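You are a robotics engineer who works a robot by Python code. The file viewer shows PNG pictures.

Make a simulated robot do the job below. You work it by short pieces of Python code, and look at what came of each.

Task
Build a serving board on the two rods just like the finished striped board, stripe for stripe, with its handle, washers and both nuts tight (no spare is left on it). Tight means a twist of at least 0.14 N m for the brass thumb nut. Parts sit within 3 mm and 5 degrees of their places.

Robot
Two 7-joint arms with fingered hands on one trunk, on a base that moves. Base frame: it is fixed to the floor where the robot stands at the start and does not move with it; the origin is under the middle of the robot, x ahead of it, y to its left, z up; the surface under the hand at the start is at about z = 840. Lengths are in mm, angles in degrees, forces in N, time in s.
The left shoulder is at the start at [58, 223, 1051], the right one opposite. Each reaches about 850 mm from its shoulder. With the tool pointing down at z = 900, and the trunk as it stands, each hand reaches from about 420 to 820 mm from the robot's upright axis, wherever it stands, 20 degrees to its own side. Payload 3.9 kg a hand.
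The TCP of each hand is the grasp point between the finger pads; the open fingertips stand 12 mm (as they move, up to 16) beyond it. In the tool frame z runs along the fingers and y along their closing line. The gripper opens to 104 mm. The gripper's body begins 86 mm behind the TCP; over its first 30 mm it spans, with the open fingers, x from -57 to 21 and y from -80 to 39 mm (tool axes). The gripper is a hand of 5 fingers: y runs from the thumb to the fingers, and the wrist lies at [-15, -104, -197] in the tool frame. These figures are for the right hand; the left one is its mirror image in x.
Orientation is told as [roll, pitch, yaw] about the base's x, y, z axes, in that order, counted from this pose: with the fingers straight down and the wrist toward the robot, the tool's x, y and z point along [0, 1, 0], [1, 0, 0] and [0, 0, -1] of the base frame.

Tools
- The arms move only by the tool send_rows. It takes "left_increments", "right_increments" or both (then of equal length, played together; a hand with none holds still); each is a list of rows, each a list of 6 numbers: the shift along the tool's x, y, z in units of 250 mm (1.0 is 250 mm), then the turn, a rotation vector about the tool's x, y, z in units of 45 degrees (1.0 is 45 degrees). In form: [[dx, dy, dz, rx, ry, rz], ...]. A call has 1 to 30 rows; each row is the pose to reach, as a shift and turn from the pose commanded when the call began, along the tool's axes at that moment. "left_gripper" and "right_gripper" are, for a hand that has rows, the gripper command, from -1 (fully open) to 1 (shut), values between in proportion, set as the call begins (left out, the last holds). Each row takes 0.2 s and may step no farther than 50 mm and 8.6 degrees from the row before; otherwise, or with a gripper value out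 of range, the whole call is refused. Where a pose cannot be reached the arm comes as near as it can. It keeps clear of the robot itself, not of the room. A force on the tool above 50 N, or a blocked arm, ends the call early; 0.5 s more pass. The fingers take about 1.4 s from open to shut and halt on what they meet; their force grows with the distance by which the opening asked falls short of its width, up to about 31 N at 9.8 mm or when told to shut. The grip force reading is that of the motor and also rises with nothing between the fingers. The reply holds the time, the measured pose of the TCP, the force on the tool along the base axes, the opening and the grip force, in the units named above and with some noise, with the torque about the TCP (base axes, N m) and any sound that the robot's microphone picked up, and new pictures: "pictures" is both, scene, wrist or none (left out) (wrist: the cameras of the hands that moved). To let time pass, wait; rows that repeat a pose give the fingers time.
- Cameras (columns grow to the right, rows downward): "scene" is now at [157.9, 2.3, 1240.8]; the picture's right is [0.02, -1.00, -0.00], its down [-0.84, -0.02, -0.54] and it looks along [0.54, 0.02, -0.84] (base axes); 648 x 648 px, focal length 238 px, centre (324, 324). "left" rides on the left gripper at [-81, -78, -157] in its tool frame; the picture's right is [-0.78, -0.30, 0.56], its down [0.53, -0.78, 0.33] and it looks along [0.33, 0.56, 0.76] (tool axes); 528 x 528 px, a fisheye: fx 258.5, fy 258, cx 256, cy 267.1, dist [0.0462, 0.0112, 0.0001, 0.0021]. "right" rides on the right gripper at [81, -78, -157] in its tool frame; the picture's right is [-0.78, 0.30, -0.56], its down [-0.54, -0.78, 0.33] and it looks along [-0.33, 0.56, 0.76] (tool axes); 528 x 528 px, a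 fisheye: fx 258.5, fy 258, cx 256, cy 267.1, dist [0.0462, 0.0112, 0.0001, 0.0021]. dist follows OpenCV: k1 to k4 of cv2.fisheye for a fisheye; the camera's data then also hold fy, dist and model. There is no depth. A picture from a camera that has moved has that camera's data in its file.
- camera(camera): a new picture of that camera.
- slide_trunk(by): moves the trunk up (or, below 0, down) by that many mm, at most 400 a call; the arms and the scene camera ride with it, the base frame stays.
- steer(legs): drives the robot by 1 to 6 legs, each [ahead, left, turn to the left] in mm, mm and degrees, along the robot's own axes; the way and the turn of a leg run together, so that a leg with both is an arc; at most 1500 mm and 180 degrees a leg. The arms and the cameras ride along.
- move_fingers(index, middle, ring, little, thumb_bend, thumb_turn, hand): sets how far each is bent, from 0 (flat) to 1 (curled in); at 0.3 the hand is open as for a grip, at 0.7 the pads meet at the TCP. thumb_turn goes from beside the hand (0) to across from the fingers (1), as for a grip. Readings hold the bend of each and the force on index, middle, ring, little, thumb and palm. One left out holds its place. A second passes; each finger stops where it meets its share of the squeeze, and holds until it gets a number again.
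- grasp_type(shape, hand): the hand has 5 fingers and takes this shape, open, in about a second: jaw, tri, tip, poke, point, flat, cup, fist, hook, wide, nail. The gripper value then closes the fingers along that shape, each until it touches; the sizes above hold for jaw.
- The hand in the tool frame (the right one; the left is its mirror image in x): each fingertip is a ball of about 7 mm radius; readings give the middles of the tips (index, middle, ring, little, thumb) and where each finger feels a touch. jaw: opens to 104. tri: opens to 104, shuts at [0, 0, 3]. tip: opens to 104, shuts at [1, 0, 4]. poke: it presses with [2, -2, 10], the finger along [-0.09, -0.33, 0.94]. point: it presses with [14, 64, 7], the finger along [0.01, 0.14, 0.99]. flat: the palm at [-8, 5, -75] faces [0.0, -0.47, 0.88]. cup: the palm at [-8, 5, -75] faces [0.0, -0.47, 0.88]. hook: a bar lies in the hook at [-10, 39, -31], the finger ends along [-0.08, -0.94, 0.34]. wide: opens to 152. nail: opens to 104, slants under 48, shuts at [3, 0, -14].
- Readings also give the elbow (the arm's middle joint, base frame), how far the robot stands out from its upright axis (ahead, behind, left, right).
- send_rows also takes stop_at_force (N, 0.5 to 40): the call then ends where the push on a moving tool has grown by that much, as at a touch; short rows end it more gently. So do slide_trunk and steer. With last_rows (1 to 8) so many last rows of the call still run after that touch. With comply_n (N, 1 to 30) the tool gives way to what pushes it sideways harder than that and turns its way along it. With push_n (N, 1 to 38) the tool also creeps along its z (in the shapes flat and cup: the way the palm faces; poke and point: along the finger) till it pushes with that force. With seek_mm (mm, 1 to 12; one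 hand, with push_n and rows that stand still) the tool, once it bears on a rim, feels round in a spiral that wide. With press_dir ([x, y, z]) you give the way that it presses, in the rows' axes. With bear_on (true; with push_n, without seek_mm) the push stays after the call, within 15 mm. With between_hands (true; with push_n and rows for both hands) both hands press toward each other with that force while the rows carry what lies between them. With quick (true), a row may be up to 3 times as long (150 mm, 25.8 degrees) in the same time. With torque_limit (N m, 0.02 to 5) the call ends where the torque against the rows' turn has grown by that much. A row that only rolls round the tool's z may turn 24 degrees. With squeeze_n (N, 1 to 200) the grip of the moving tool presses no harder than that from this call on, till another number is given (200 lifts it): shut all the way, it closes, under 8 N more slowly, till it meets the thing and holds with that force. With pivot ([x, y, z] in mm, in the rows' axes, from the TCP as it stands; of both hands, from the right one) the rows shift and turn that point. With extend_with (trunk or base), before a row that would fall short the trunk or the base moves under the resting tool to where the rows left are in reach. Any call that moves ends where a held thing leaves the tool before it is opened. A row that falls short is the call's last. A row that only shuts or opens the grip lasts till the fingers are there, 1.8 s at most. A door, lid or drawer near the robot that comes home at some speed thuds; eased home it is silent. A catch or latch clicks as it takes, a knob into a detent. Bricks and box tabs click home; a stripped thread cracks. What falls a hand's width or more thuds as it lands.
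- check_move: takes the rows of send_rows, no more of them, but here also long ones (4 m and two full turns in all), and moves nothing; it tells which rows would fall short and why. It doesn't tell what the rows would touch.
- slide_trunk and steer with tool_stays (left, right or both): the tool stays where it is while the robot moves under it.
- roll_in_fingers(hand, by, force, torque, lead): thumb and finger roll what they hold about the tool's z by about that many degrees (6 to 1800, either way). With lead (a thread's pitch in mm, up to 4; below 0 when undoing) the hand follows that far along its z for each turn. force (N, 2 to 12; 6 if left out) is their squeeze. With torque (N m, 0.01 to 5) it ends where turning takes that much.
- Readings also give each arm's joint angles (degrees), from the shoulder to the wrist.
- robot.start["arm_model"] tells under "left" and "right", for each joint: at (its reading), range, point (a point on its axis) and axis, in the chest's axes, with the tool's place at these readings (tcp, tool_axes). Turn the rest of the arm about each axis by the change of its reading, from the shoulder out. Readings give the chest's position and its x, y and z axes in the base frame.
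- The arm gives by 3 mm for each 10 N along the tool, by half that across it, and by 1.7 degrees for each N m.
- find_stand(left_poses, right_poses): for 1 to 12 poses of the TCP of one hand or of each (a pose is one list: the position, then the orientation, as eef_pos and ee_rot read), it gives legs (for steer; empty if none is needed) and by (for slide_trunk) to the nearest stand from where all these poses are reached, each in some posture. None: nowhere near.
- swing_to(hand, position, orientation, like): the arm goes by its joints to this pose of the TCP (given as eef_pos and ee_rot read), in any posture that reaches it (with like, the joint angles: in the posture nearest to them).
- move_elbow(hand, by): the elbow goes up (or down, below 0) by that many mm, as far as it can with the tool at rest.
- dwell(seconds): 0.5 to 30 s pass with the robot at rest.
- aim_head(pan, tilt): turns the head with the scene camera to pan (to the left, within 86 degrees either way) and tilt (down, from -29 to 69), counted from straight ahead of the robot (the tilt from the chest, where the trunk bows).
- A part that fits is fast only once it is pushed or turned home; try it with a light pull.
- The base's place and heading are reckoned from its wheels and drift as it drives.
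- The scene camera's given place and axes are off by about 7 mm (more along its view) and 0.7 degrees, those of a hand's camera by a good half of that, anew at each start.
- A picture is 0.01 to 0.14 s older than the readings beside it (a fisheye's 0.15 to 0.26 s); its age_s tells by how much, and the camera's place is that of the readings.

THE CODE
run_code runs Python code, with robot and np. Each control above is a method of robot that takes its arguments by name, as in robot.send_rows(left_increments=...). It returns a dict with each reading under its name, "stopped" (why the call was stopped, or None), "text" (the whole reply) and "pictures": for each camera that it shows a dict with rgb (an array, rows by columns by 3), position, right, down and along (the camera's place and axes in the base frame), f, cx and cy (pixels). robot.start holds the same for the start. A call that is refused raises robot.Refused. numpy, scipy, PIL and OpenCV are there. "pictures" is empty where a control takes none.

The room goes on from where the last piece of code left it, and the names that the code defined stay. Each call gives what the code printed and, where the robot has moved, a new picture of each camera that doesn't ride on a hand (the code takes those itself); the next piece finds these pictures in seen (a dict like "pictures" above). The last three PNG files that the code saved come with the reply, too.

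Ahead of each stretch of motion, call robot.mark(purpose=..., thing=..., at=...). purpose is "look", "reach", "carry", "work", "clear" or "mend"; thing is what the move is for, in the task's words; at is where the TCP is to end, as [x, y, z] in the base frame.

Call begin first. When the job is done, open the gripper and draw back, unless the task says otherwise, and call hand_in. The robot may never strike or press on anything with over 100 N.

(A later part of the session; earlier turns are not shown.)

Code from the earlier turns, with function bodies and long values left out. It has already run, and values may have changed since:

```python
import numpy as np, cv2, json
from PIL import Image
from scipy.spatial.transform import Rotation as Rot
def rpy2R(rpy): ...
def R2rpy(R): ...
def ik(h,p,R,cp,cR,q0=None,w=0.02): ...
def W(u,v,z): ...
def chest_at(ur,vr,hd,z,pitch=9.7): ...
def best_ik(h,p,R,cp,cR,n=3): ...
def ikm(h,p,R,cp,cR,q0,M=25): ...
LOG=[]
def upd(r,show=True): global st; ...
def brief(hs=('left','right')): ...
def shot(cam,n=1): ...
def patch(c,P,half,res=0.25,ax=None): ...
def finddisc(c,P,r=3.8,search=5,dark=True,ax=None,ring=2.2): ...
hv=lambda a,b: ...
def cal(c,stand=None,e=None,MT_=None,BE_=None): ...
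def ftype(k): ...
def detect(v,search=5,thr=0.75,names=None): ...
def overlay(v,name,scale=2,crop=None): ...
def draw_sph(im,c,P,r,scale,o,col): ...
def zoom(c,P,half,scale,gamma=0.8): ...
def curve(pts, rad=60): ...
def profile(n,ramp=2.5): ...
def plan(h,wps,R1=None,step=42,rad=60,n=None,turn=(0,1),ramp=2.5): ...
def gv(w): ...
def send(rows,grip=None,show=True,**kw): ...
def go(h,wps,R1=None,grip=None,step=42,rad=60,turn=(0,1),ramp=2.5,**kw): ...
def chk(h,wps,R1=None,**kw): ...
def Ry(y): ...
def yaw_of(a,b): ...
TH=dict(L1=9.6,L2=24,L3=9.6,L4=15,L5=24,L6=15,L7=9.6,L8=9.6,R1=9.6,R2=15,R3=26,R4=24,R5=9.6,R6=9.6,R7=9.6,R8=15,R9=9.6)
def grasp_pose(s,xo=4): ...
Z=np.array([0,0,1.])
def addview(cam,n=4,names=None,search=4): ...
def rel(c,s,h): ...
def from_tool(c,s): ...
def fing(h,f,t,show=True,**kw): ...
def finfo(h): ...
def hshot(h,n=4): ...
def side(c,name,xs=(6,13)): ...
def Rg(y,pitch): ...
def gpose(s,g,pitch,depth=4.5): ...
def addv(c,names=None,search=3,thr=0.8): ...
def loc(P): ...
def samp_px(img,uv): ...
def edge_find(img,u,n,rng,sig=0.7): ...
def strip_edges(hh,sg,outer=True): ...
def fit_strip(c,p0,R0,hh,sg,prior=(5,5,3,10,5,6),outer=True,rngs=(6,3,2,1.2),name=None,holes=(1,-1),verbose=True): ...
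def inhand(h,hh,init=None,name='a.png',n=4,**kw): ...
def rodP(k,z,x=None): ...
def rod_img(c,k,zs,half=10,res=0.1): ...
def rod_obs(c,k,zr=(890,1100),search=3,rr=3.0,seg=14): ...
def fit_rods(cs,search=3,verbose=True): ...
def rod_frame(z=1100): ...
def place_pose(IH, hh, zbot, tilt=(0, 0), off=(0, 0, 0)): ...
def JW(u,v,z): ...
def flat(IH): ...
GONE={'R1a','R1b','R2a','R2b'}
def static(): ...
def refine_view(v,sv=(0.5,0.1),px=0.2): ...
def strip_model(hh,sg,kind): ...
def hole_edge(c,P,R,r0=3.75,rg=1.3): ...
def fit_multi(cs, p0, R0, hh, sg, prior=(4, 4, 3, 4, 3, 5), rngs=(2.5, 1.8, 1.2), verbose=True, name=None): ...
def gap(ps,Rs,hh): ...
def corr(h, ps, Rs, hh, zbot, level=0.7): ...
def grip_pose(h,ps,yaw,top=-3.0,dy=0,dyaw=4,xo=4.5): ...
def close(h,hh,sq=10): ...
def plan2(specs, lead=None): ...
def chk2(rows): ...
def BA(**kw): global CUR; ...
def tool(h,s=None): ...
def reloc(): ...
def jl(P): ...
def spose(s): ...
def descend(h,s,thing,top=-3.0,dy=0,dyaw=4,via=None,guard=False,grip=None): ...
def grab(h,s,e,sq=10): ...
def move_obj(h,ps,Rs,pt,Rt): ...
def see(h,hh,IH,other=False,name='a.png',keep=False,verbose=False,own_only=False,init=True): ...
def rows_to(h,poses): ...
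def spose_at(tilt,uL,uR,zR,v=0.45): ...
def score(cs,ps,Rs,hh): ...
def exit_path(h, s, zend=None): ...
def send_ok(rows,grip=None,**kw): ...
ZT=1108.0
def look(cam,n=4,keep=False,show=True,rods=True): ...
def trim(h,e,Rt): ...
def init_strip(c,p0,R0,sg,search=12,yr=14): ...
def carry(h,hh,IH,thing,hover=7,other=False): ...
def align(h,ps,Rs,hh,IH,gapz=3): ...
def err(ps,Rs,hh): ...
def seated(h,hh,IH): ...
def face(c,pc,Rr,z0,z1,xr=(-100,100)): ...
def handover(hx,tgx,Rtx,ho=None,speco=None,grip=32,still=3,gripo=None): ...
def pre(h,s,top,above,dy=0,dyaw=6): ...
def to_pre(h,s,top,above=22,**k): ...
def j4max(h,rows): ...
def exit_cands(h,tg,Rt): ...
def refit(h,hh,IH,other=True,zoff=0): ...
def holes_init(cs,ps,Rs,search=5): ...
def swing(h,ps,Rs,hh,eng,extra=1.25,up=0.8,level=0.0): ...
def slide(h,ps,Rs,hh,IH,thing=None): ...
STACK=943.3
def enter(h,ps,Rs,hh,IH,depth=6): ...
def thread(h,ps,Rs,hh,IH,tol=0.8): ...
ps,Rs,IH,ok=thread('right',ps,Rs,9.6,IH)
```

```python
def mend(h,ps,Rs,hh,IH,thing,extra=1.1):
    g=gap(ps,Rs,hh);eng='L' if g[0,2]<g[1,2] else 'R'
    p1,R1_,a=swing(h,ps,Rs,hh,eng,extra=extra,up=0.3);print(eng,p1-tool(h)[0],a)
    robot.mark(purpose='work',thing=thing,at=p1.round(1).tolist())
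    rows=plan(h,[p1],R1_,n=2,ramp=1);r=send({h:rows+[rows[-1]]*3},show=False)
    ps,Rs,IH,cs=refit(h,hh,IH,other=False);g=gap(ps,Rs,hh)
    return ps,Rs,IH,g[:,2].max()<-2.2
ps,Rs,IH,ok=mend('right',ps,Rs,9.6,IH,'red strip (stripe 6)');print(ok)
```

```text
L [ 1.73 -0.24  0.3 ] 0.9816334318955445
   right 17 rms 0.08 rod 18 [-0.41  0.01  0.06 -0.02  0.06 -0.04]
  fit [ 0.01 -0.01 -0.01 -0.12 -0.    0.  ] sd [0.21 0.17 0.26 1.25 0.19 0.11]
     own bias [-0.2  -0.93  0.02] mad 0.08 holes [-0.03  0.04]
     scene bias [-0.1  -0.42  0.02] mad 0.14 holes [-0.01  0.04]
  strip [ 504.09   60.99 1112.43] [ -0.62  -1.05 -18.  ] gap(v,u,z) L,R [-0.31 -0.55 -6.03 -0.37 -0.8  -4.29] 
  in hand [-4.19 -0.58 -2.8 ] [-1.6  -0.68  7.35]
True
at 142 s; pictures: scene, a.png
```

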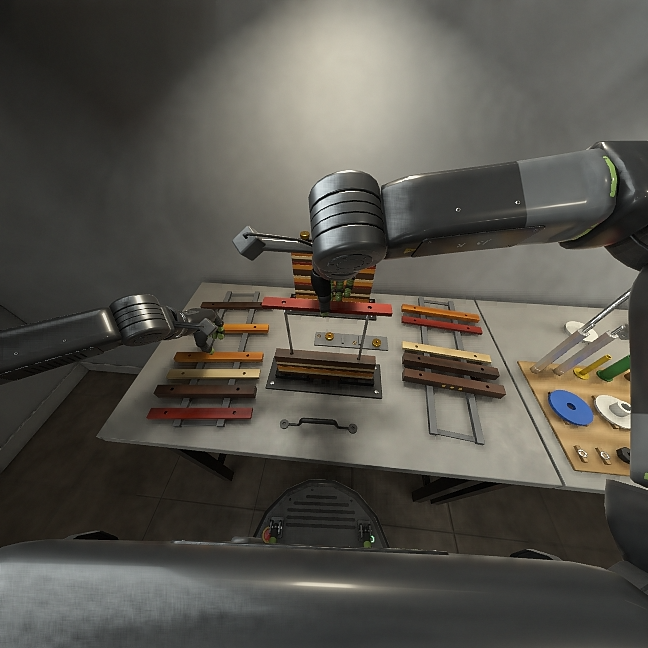

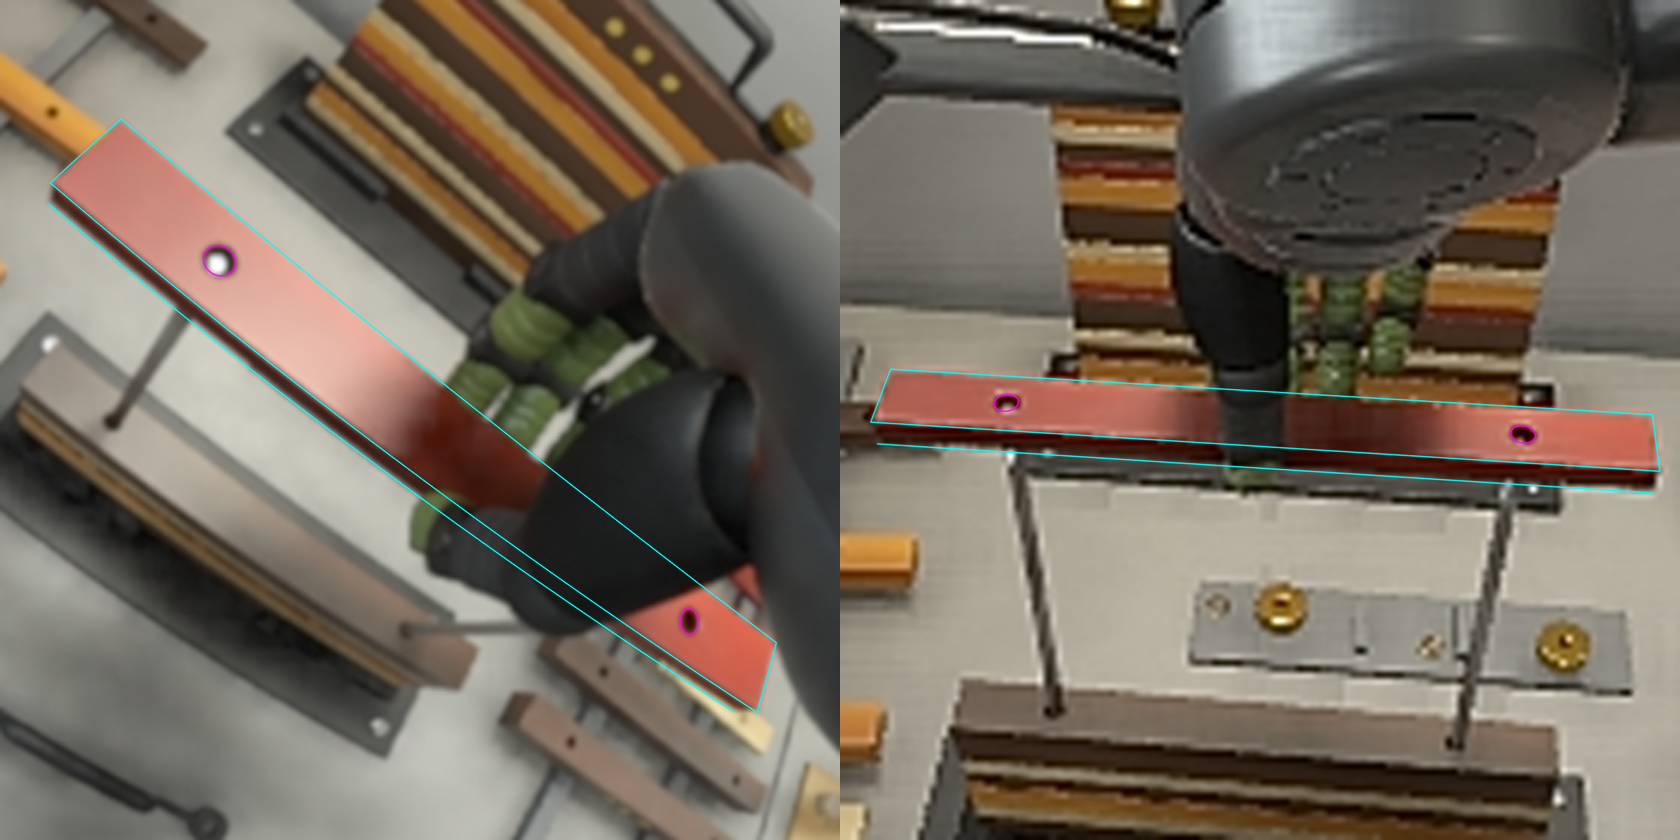

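```python
res=slide('right',ps,Rs,9.6,IH,'red strip (stripe 6)');finfo('right')
```

```text
t 143.8 stopped: stopped in row 7 (right hand): the held thing left the tool; the commanded pose is now the measured one chest [92.7, 172.5, 1205.8]
  right [507.8, 67.1, 1044.4] [0.6, 0.6, -10.4] F [-0.4, 0.8, 0.5] T [0.0, -0.01, 0.02] w 10.1 g 13.2 q [109.4, 20.6, -101.0, 119.9, -114.0, 81.2, -80.4]
  >> ["right joints allow a turn about the tool's z of: [300.0, -60.0]", 'stopped in row 7 (right hand): the held thing left the tool; the commanded pose is now the measured one']
CHECK
  bend [0.71, 0.71, 0.69, 0.69, 0.67, 1.0] ff [0.4, 0.0, 0.0, 0.4, 1.0, 0.0] 
  tips [[5.8, 6.4, 2.5], [-10.1, 7.4, 2.1], [-26.9, 10.3, -1.3], [-42.5, 11.1, -12.3], [-0.2, -1.9, -1.5]] 
  touch [[8.8, 16.5, -23.1], None, None, [-42.7, 9.2, -18.7], [0.9, -9.6, -26.6]] jaw
at 144 s; pictures: scene
```

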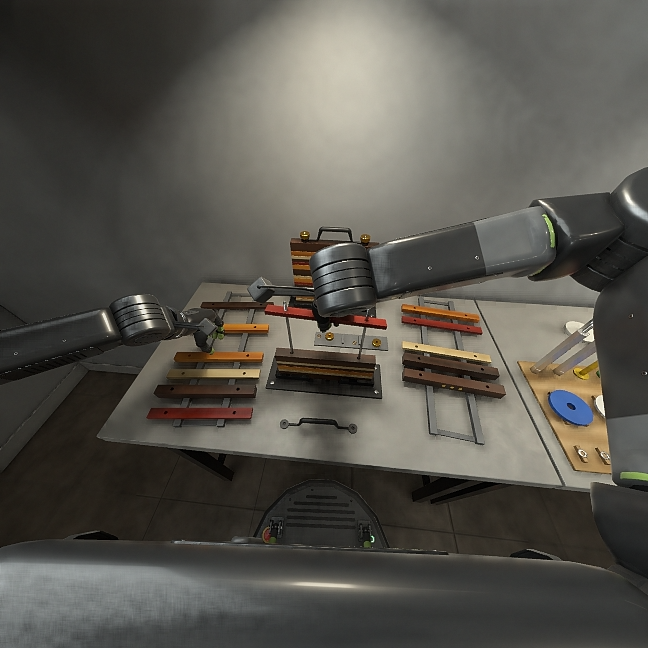

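```python
c=look('right');cs_=look('scene')
p,R=tool('right')
im,o=zoom(c,p-R[:,2]*20+R[:,0]*20,170,2.5);im2,o=zoom(cs_,p+20*Z,85,5)
Image.fromarray(np.hstack([im,im2])).save('a.png')
print(LOG[-1] if len(str(LOG[-1]))<300 else '')
```

```text
right 0 rms 0.00 rod 0 [0. 0. 0. 0. 0. 0.]
   scene 24 rms 0.09 rod 12 [0.04 0.05 0.19 0.01 0.01 0.01]
at 144 s; pictures: a.png
```

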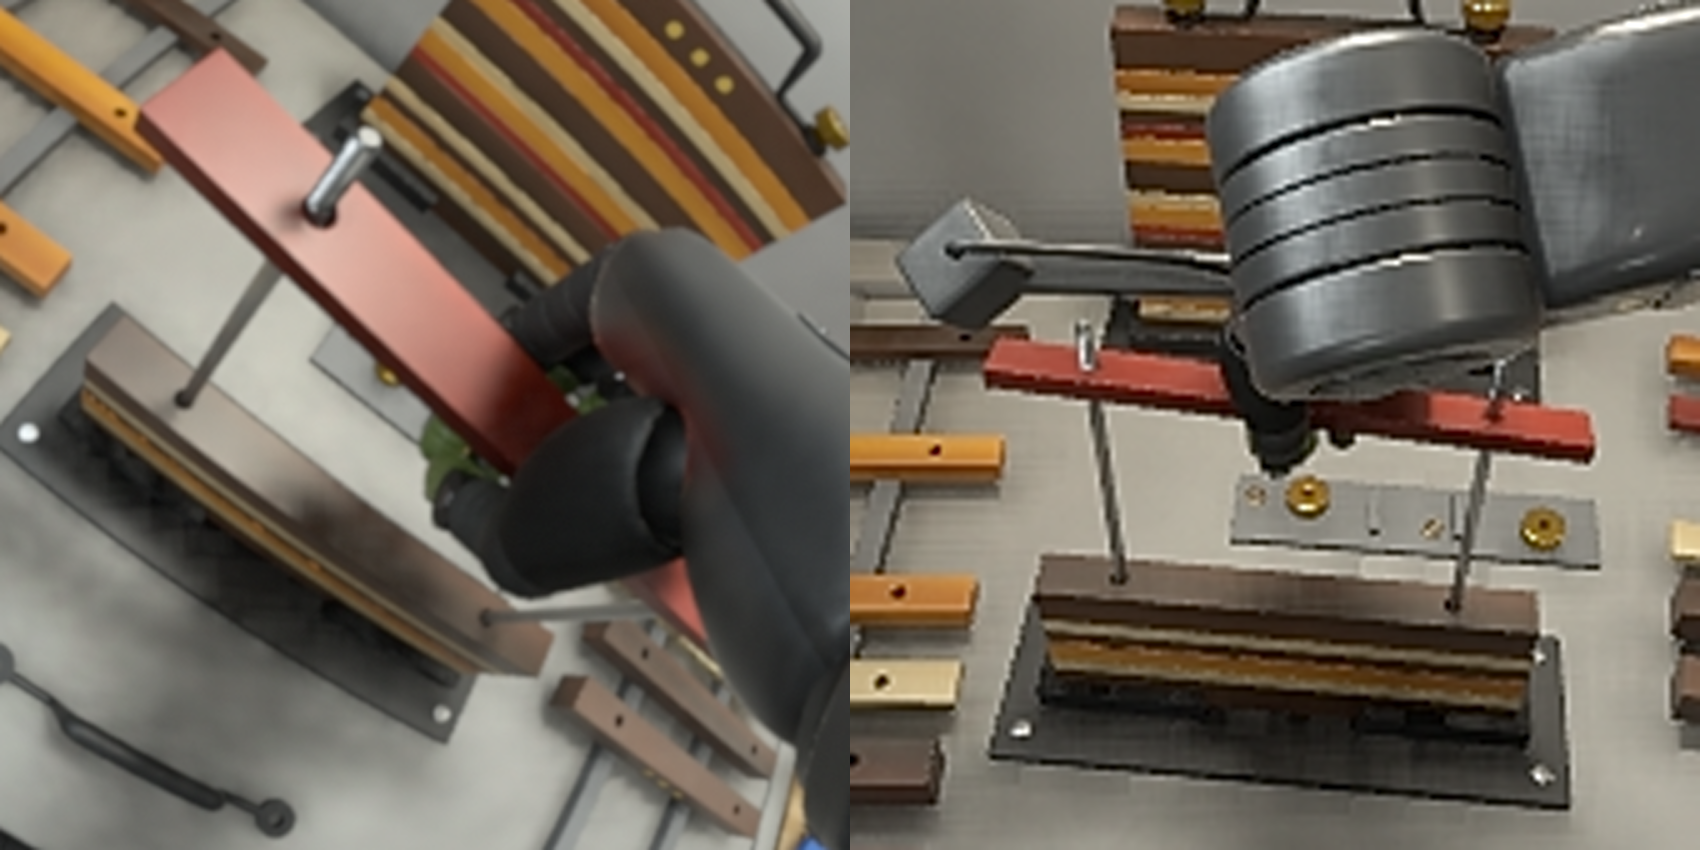

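```python
p,R=tool('right');m,y=rod_frame(1000)
Rt=Ry(y+6.0)
pt=np.r_[m[:2],1000]-Rt@[-4.4,0,0]
print(pt-p)
robot.mark(purpose='mend',thing='red strip (stripe 6)',at=[pt[0].round(1),pt[1].round(1),STACK+12])
rows=plan('right',[pt],Rt,step=10,ramp=1.5)
r=send({'right':rows+[rows[-1]]*2},{'right':gv(16)});finfo('right')
c=look('right');cs_=look('scene')
p,R=tool('right')
im,o=zoom(c,p-R[:,2]*10+R[:,0]*20,170,2.5);im2,o=zoom(cs_,p+10*Z,85,5)
Image.fromarray(np.hstack([im,im2])).save('a.png')
```

```text
[ -0.58  -1.2  -44.4 ]
t 145.6 stopped: None chest [93.0, 172.3, 1205.8]
  right [507.5, 66.3, 997.7] [-0.1, 0.2, -11.7] F [-0.2, 1.2, 0.2] T [0.0, -0.03, -0.02] w 15.3 g 0.1 q [104.9, 18.8, -105.3, 120.0, -120.8, 80.9, -75.8]
  >> ["right joints allow a turn about the tool's z of: [300.0, -60.0]"]
  bend [0.7, 0.69, 0.67, 0.67, 0.65, 1.0] ff [0.1, 0.0, 0.1, 0.0, 0.4, 0.0] 
  tips [[6.3, 9.7, 2.1], [-10.2, 9.6, 2.0], [-27.3, 12.6, -0.8], [-42.8, 14.2, -12.7], [-0.4, -7.3, -1.4]] 
  touch [None, None, None, None, [-1.3, -11.7, -25.1]] jaw
   right 14 rms 0.13 rod 11 [-0.46  0.12  0.34 -0.05  0.05 -0.07]
   scene 25 rms 0.12 rod 16 [-0.13  0.21  0.04  0.01  0.03  0.  ]
at 146 s; pictures: scene, a.png
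```

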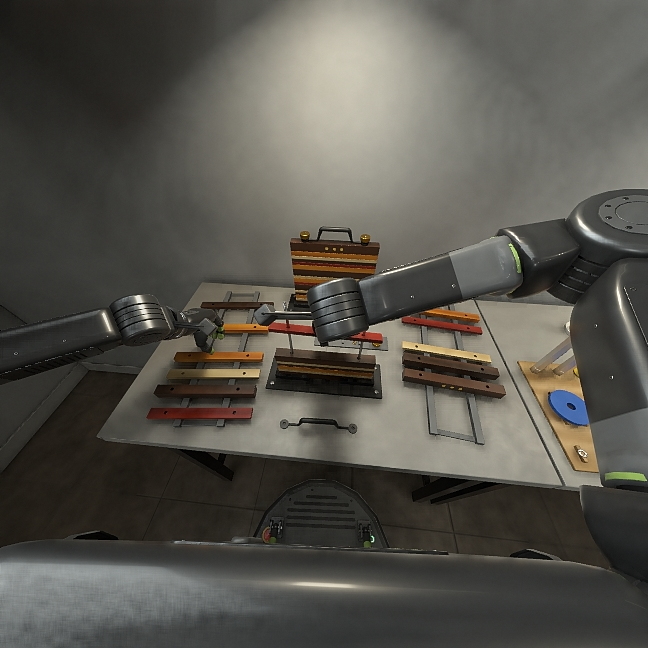

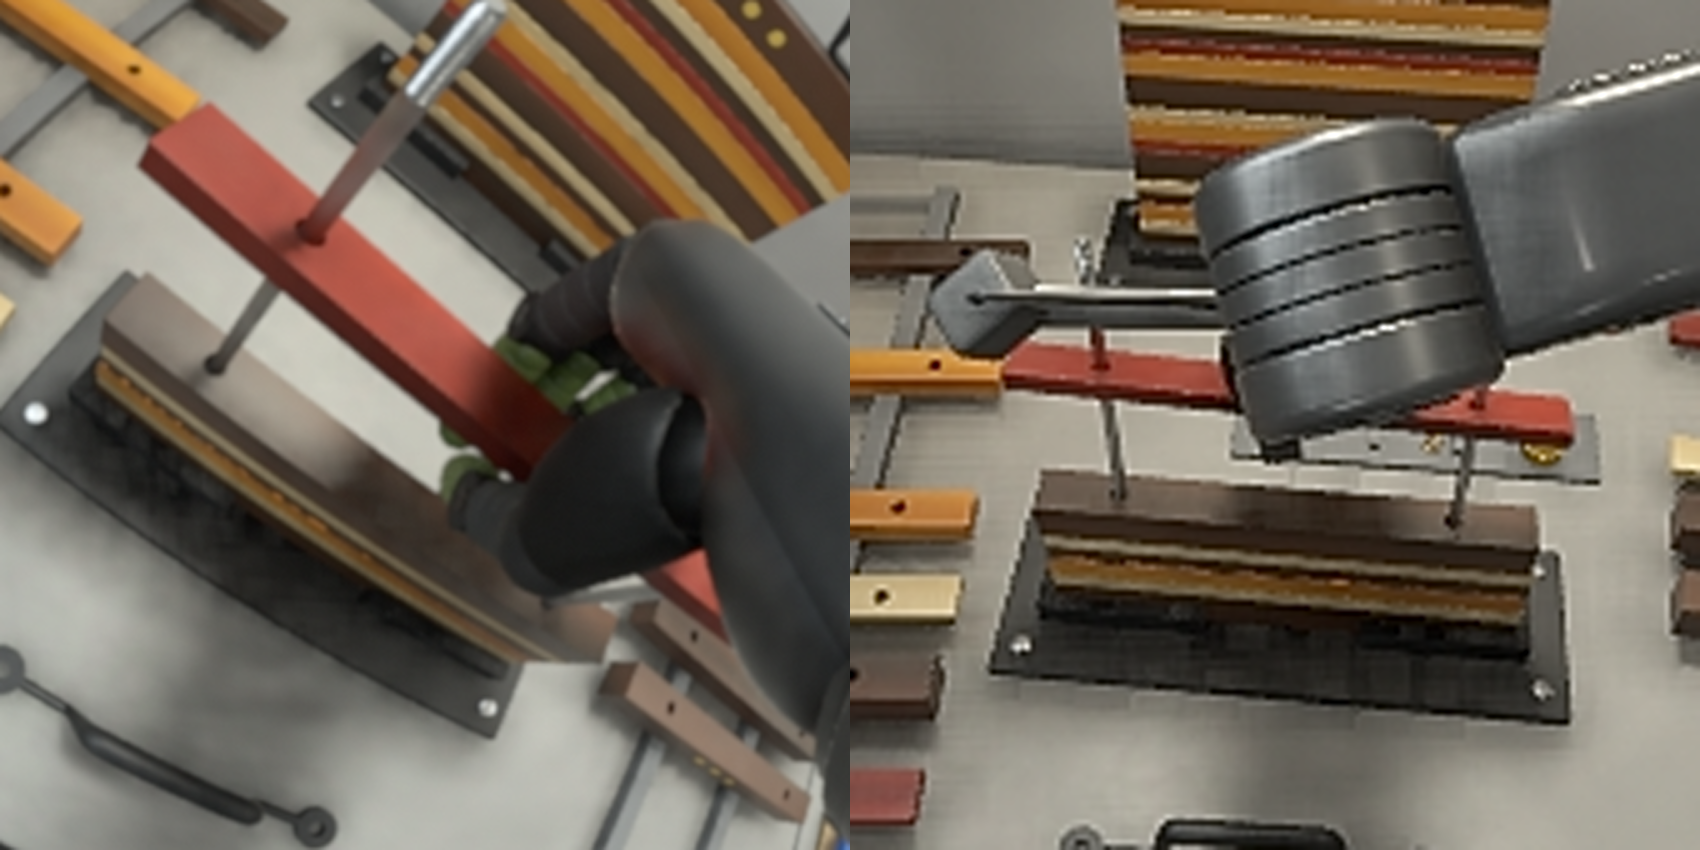

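```python
im,o=zoom(c,rodP('L',1092)[0],45,9);Image.fromarray(im).save('b.png')
p,R=tool('right');pt=np.r_[p[:2],STACK+13]
rows=plan('right',[pt],R,step=12,ramp=1.5)
r=send({'right':rows+[rows[-1]]*2},{'right':gv(22)});finfo('right')
c=look('right');cs_=look('scene')
p,R=tool('right')
im,o=zoom(c,p-R[:,2]*10+R[:,0]*20,170,2.5);im2,o=zoom(cs_,p+10*Z,85,5)
Image.fromarray(np.hstack([im,im2])).save('a.png')
```

```text
t 147.1 stopped: None chest [93.1, 172.4, 1205.8]
  right [507.7, 67.3, 957.7] [-0.1, 0.4, -11.7] F [-0.6, -0.2, -0.4] T [0.01, -0.02, -0.01] w 20.4 g 0.0 q [100.5, 17.7, -109.0, 119.2, -126.9, 79.6, -73.1]
  >> ["right joints allow a turn about the tool's z of: [280.0, -60.0]"]
  bend [0.68, 0.67, 0.64, 0.64, 0.63, 1.0] ff [0.1, 0.0, 0.0, 0.0, 0.4, 0.1] 
  tips [[5.8, 12.8, 1.8], [-10.5, 13.2, 2.0], [-26.6, 16.2, -1.3], [-42.5, 17.1, -11.8], [-0.3, -8.1, -0.1]] 
  touch [None, None, None, None, [-1.3, -11.9, -23.4]] jaw
   right 12 rms 0.15 rod 11 [ 0.03  0.35 -0.03 -0.02  0.08 -0.04]
   scene 26 rms 0.13 rod 8 [-0.1   0.16  0.16  0.01  0.03 -0.  ]
at 147 s; pictures: scene, b.png, a.png
```

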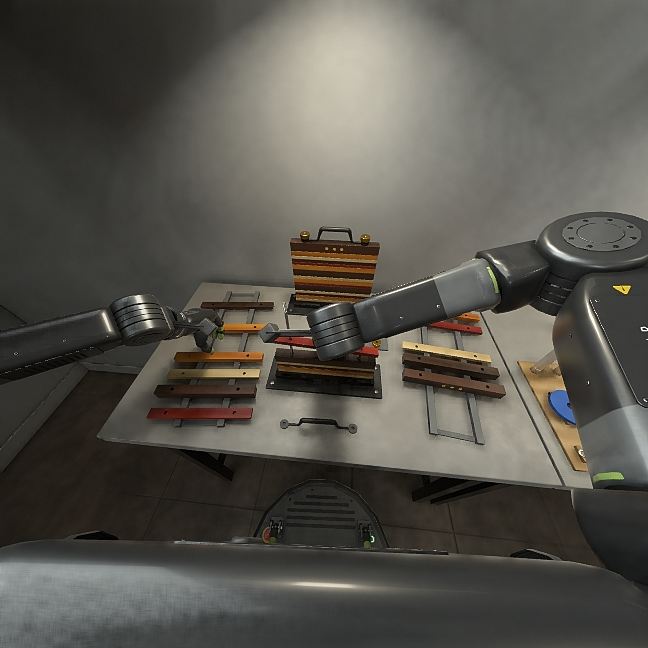

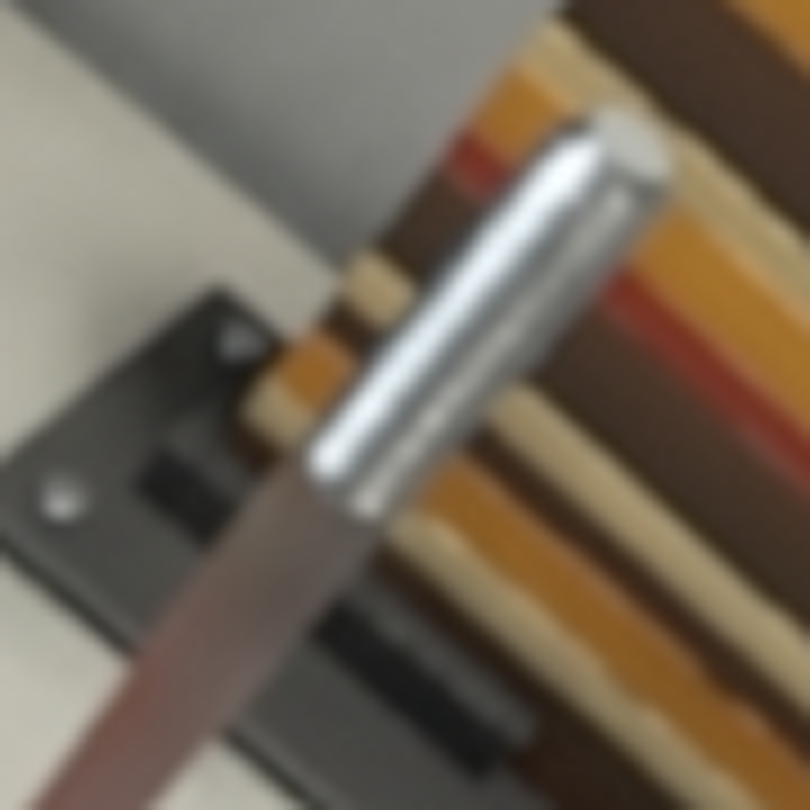

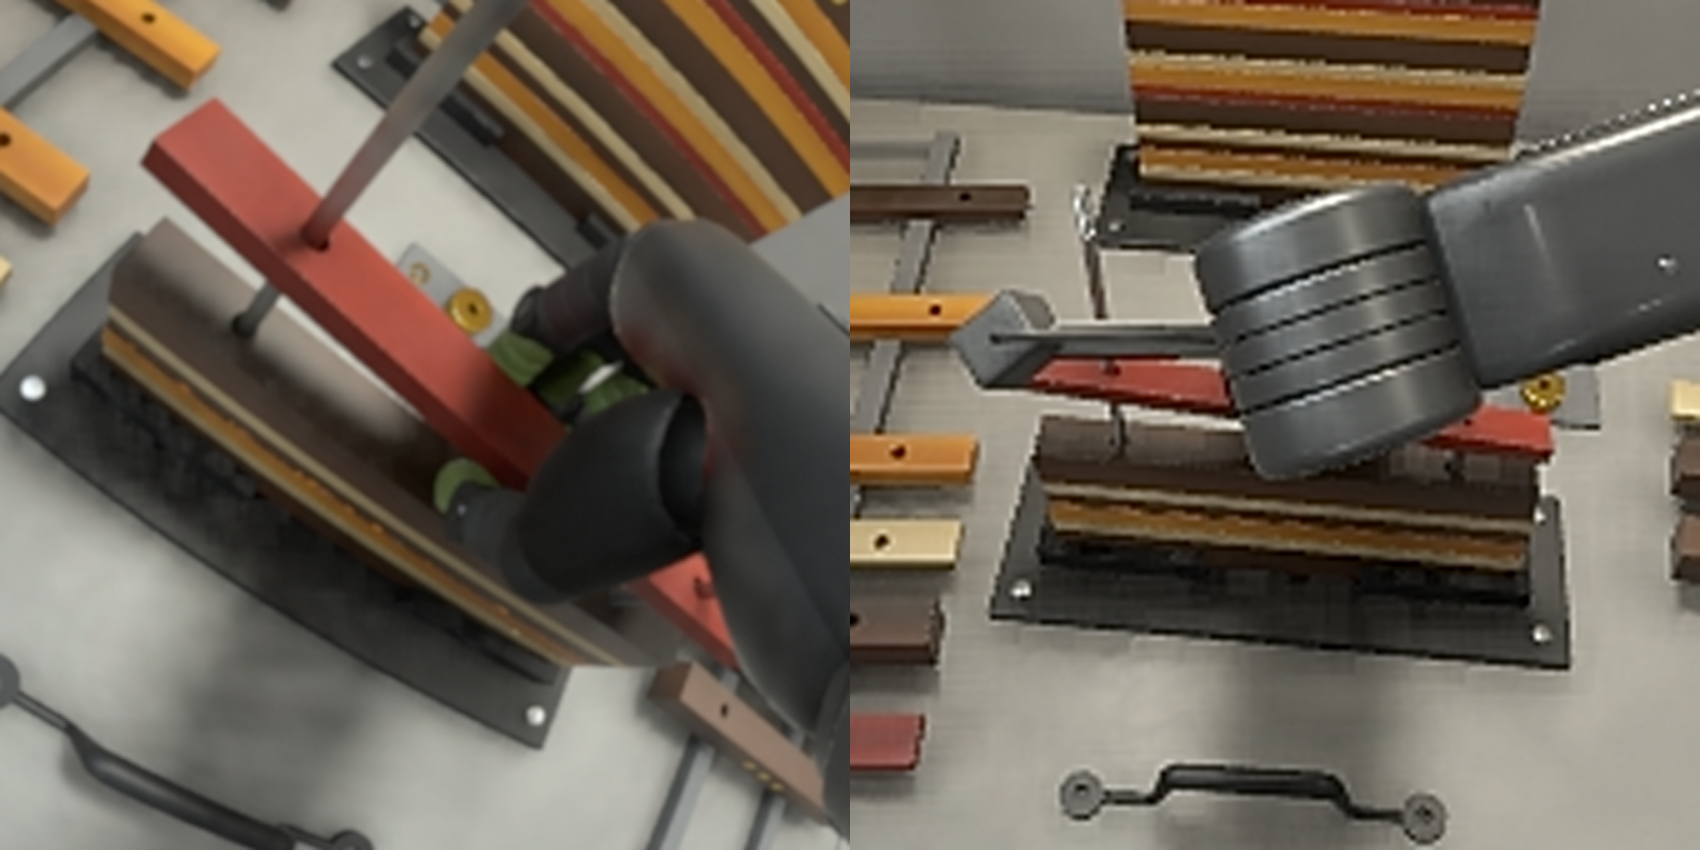

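```python
r=send({'right':[[0]*6]*3},{'right':gv(33)});finfo('right')
c=look('right');cs_=look('scene')
p,R=tool('right')
im,o=zoom(c,p-R[:,2]*0+R[:,0]*20,170,2.5);im2,o=zoom(cs_,p+0*Z,85,5)
Image.fromarray(np.hstack([im,im2])).save('a.png')
```

```text
t 148.3 stopped: None chest [93.2, 172.4, 1205.8]
  right [507.8, 67.1, 958.2] [-0.1, 0.3, -11.6] F [0.6, -0.5, 0.4] T [0.0, -0.02, 0.03] w 33.7 g 0.0 q [100.6, 17.7, -109.0, 119.2, -126.9, 79.6, -73.2]
  >> ["right joints allow a turn about the tool's z of: [280.0, -60.0]"]
  bend [0.58, 0.58, 0.58, 0.58, 0.57, 1.0] ff [0.1, 0.0, 0.0, 0.1, 0.0, 0.0] 
  tips [[5.9, 23.1, 3.8], [-11.0, 23.9, 3.7], [-25.6, 24.1, -0.5], [-43.2, 25.9, -11.8], [0.1, -23.9, 3.4]] 
  touch None jaw
   right 12 rms 0.10 rod 11 [-0.34 -0.12  0.77 -0.07  0.07  0.03]
   scene 27 rms 0.13 rod 13 [-0.18  0.12  0.13 -0.    0.03  0.  ]
at 148 s; pictures: scene, a.png
```

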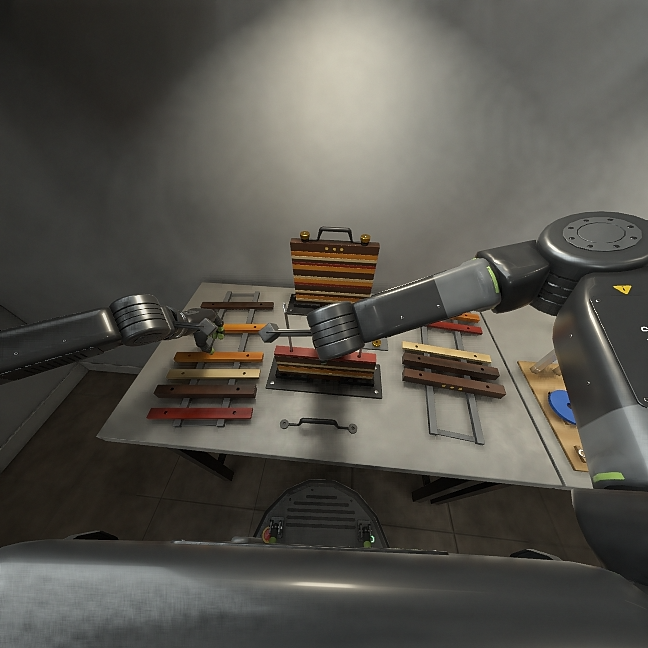

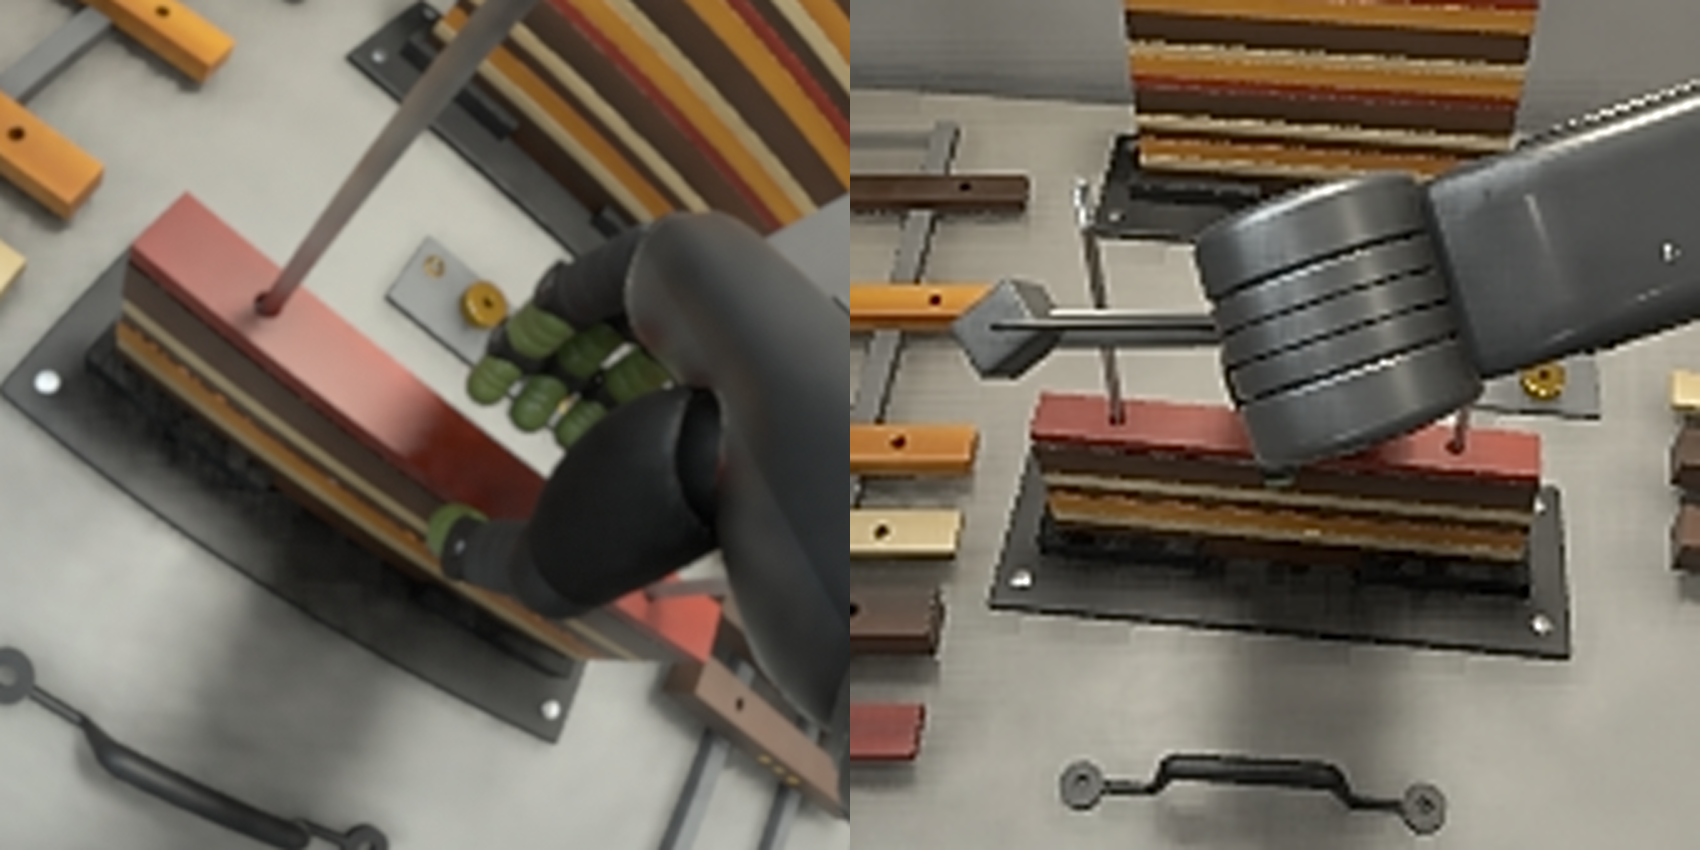

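```python
m,y=rod_frame(950)
ps,Rs=fit_multi([(c,'own'),(cs_,'scene')],np.r_[m[:2],STACK+9.6],Ry(y),9.6,1,prior=(2,2,3,2.5,1,2),verbose=False)
print('red top',ps,R2rpy(Rs),'expected',STACK+9.6)
STACK=952.8
tgr,Rtr=pre('right','R4',-6.5,60)
robot.mark(purpose='clear',thing='red strip (stripe 6)',at=tgr.round(1).tolist())
sp=to_pre('left','L4',-4.5,above=20,dy=0)
r=handover('right',tgr,Rtr,'left',sp,grip=32 if False else 33)
c=look('left');p,R=tool('left');ps_,y_=spose('L4');print(R.T@(ps_-p),R2rpy(R),y_)
```

```text
red top [505.71  61.65 952.27] [ -0.32   0.35 -18.42] expected 952.9
exit path 0 21
t 153.4 stopped: None chest [92.6, 170.6, 1204.7]
  right [456.5, -265.6, 931.5] [0.1, -0.2, -18.4] F [0.1, 0.1, 0.2] T [0.01, -0.02, -0.04] w 33.7 g 0.2 q [94.9, 76.3, -109.5, 121.4, -132.0, 55.1, -115.2]
  left [616.5, 330.2, 883.8] [-0.2, -0.3, -18.4] F [-0.4, -0.7, -0.1] T [0.02, -0.03, 0.0] w 30.6 g 0.2 q [73.1, 69.6, -93.1, 118.3, 41.1, -53.0, 62.0]
  >> ["left joints allow a turn about the tool's z of: [210.0, -120.0]", "right joints allow a turn about the tool's z of: [320.0, -30.0]"]
   left 11 rms 0.16 rod 0 [-1.25 -0.47  0.76  0.02 -0.03  0.04]
[ 5.64 -0.56 15.69] [ -0.16  -0.32 -18.59] -12.66293906473477
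at 153 s; pictures: scene
```

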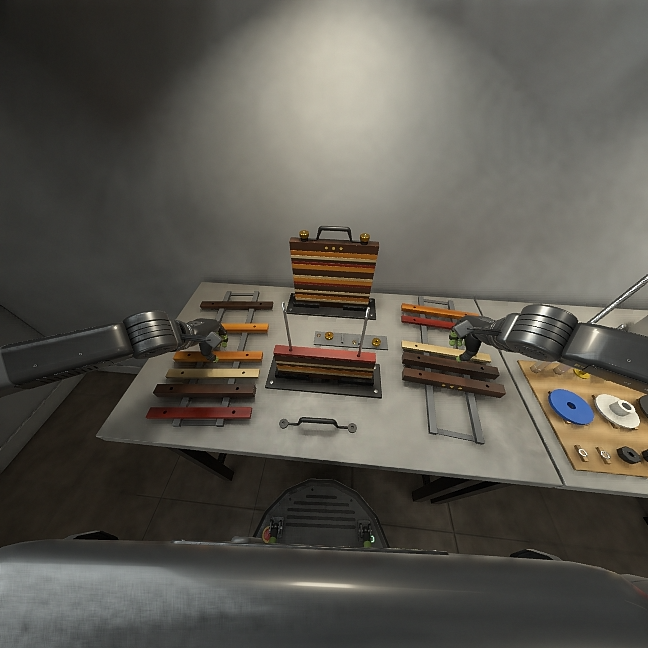

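```python
STACK=952.4
def grab(h,s,e,sq=13):
    GONE.update({s+'a',s+'b'})
    sg=1 if h=='right' else -1;ps,y=spose(s);p,R=tool(h);t=R.T@(ps-p)
    r=send({h:[[0]*6]*4},{h:1},squeeze_n=sq);finfo(h)
    return see(h,TH[s],(np.array([t[0],0,t[2]]),R.T@Ry(y)),own_only=True)
e,tg,Rt=descend('left','L4','orange strip (stripe 7)',top=-5,dy=0,dyaw=6)
if np.linalg.norm(e)<2: ps,Rs,IH=grab('left','L4',e,sq=14)
```

```text
t 154.2 stopped: None chest [92.5, 170.5, 1204.7]
  left [617.9, 331.7, 863.2] [0.2, 0.3, -18.9] F [-0.4, 0.3, 0.3] T [0.02, 0.0, -0.02] w 30.6 g 0.0 q [70.8, 68.5, -93.7, 116.4, 39.0, -51.3, 62.4]
  >> ["left joints allow a turn about the tool's z of: [30.0, -130.0]"]
  bend [0.57, 0.58, 0.58, 0.57, 0.59, 1.0] ff [0.0, 0.0, 0.0, 0.1, 0.0, 0.0] 
  tips [[-6.0, 22.8, 4.0], [11.3, 23.0, 3.4], [26.7, 24.3, -0.1], [41.8, 25.5, -12.3], [-0.1, -23.6, 3.6]] 
  touch None jaw
   left 11 rms 0.15 rod 0 [-0.64  0.23 -0.02  0.04 -0.09  0.11]
  off target (x,y,z tool) [ 0.57  0.3  -0.27] [0.26 0.32 0.47]
t 155.9 stopped: None chest [92.6, 170.6, 1204.7]
  left [617.9, 331.7, 863.2] [0.2, 0.3, -18.9] F [-0.6, -0.4, 1.0] T [0.0, 0.0, 0.01] w 17.5 g 13.8 q [70.8, 68.6, -93.7, 116.4, 38.9, -51.3, 62.4]
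  >> ["left joints allow a turn about the tool's z of: [30.0, -130.0]"]
  bend [0.61, 0.63, 0.66, 0.67, 0.64, 1.0] ff [9.0, 2.8, 2.7, 0.1, 14.4, 0.1] 
  tips [[-6.1, 18.3, 3.6], [10.7, 15.9, 3.6], [26.7, 12.9, 0.1], [41.8, 13.0, -11.7], [-1.2, -16.9, 3.3]] 
  touch [[-6.2, 14.4, 5.0], [9.8, 10.6, 4.0], [26.4, 7.9, 0.4], None, [-0.7, -12.5, 3.5]] jaw
   left 9 rms 0.18 rod 0 [-0.53  0.35 -0.36  0.04 -0.1   0.09]
  strip [619.88 334.59 868.38] [ 0.12  0.12 -9.47] gap(v,u,z) L,R [ 294.92   13.31 -254.45  296.59   36.83 -254.8 ] 
  in hand [ 3.82  1.12 -4.49] [-0.09 -0.22 -9.65]
at 156 s; pictures: scene, a.png
```

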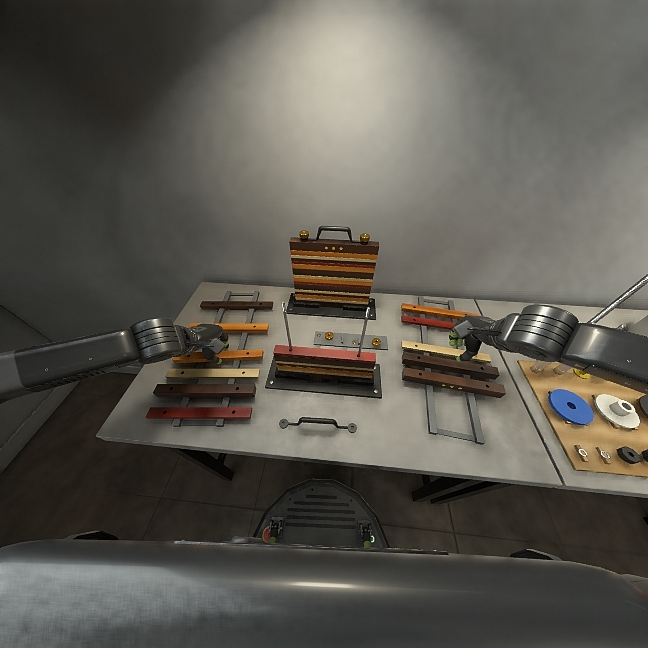

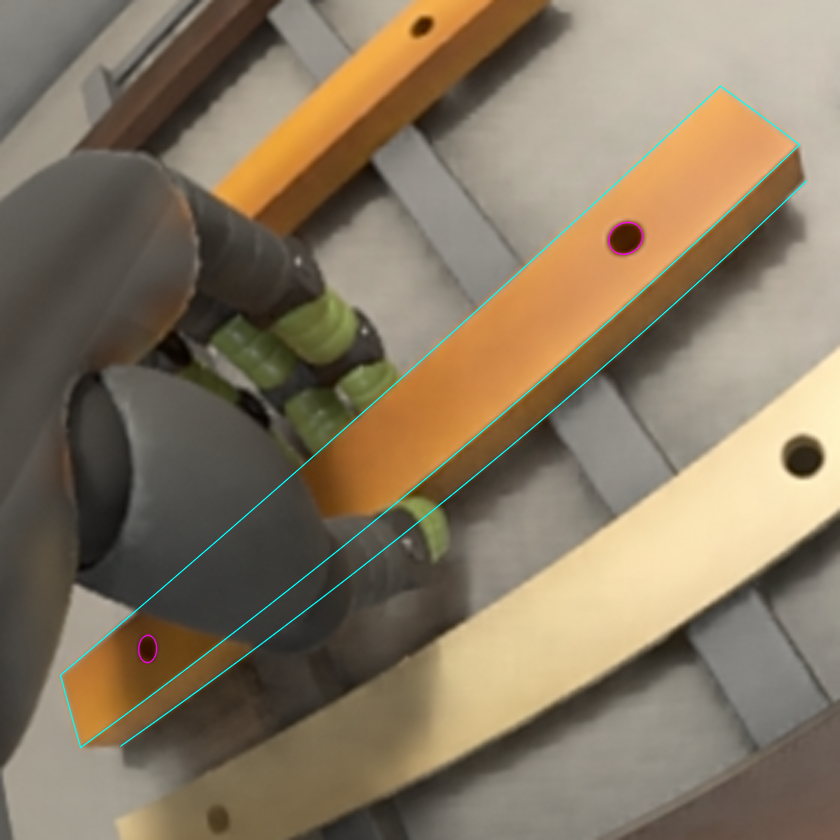

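```python
def settle(IH,k=1.2):
    t,Rr=IH;a=np.degrees(Rot.from_matrix(Rr).as_rotvec());a[2]-=np.sign(a[2])*min(k,max(0,abs(a[2])-7))
    return t,Rot.from_rotvec(np.radians(a)).as_matrix()
ps,Rs,IH=carry('left',15,settle(IH),'orange strip (stripe 7)')
```

```text
t 160.4 stopped: None chest [91.9, 168.9, 1209.3]
  left [505.1, 60.4, 1124.4] [0.0, 0.1, -26.0] F [0.3, -0.7, -0.4] T [-0.02, 0.01, 0.0] w 17.7 g 13.8 q [104.5, 23.0, -81.7, 117.0, 70.5, -91.3, 81.6]
  >> ["left joints allow a turn about the tool's z of: [220.0, -130.0]"]
  bend [0.62, 0.63, 0.66, 0.67, 0.64, 1.0] ff [8.6, 2.0, 3.4, 0.0, 14.0, 0.1] 
  tips [[-6.1, 18.3, 3.6], [10.7, 15.9, 3.6], [27.8, 12.9, 1.0], [41.8, 13.0, -11.7], [0.4, -17.2, 3.4]] 
  touch [[-7.0, 14.1, 4.4], [10.3, 10.8, 3.9], [26.4, 8.7, -0.6], None, [-0.5, -12.0, 3.5]] jaw
   left 15 rms 0.11 rod 18 [ 0.39 -1.7  -0.02  0.18  0.09 -0.  ]
   scene 21 rms 0.10 rod 17 [-0.18  0.    0.22 -0.    0.02 -0.02]
  fit [ 0.03 -0.05 -0.22 -0.47  0.3  -0.2 ] sd [0.14 0.16 0.24 0.94 0.15 0.09]
     own bias [ 0.1  -0.15 -0.02] mad 0.05 holes [-0.2  -0.03 -0.1   0.06]
     scene bias [ 0.07 -0.07 -0.05] mad 0.18 holes [ 0.3  -0.02  0.2  -0.08]
  strip [ 507.47   60.75 1129.42] [ -0.05  -0.53 -17.64] gap(v,u,z) L,R [0.6  2.17 6.35 0.53 2.97 6.49] 
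  in hand [ 4.23  1.16 -4.71] [-0.54  0.11 -8.65]
at 160 s; pictures: scene, a.png
```

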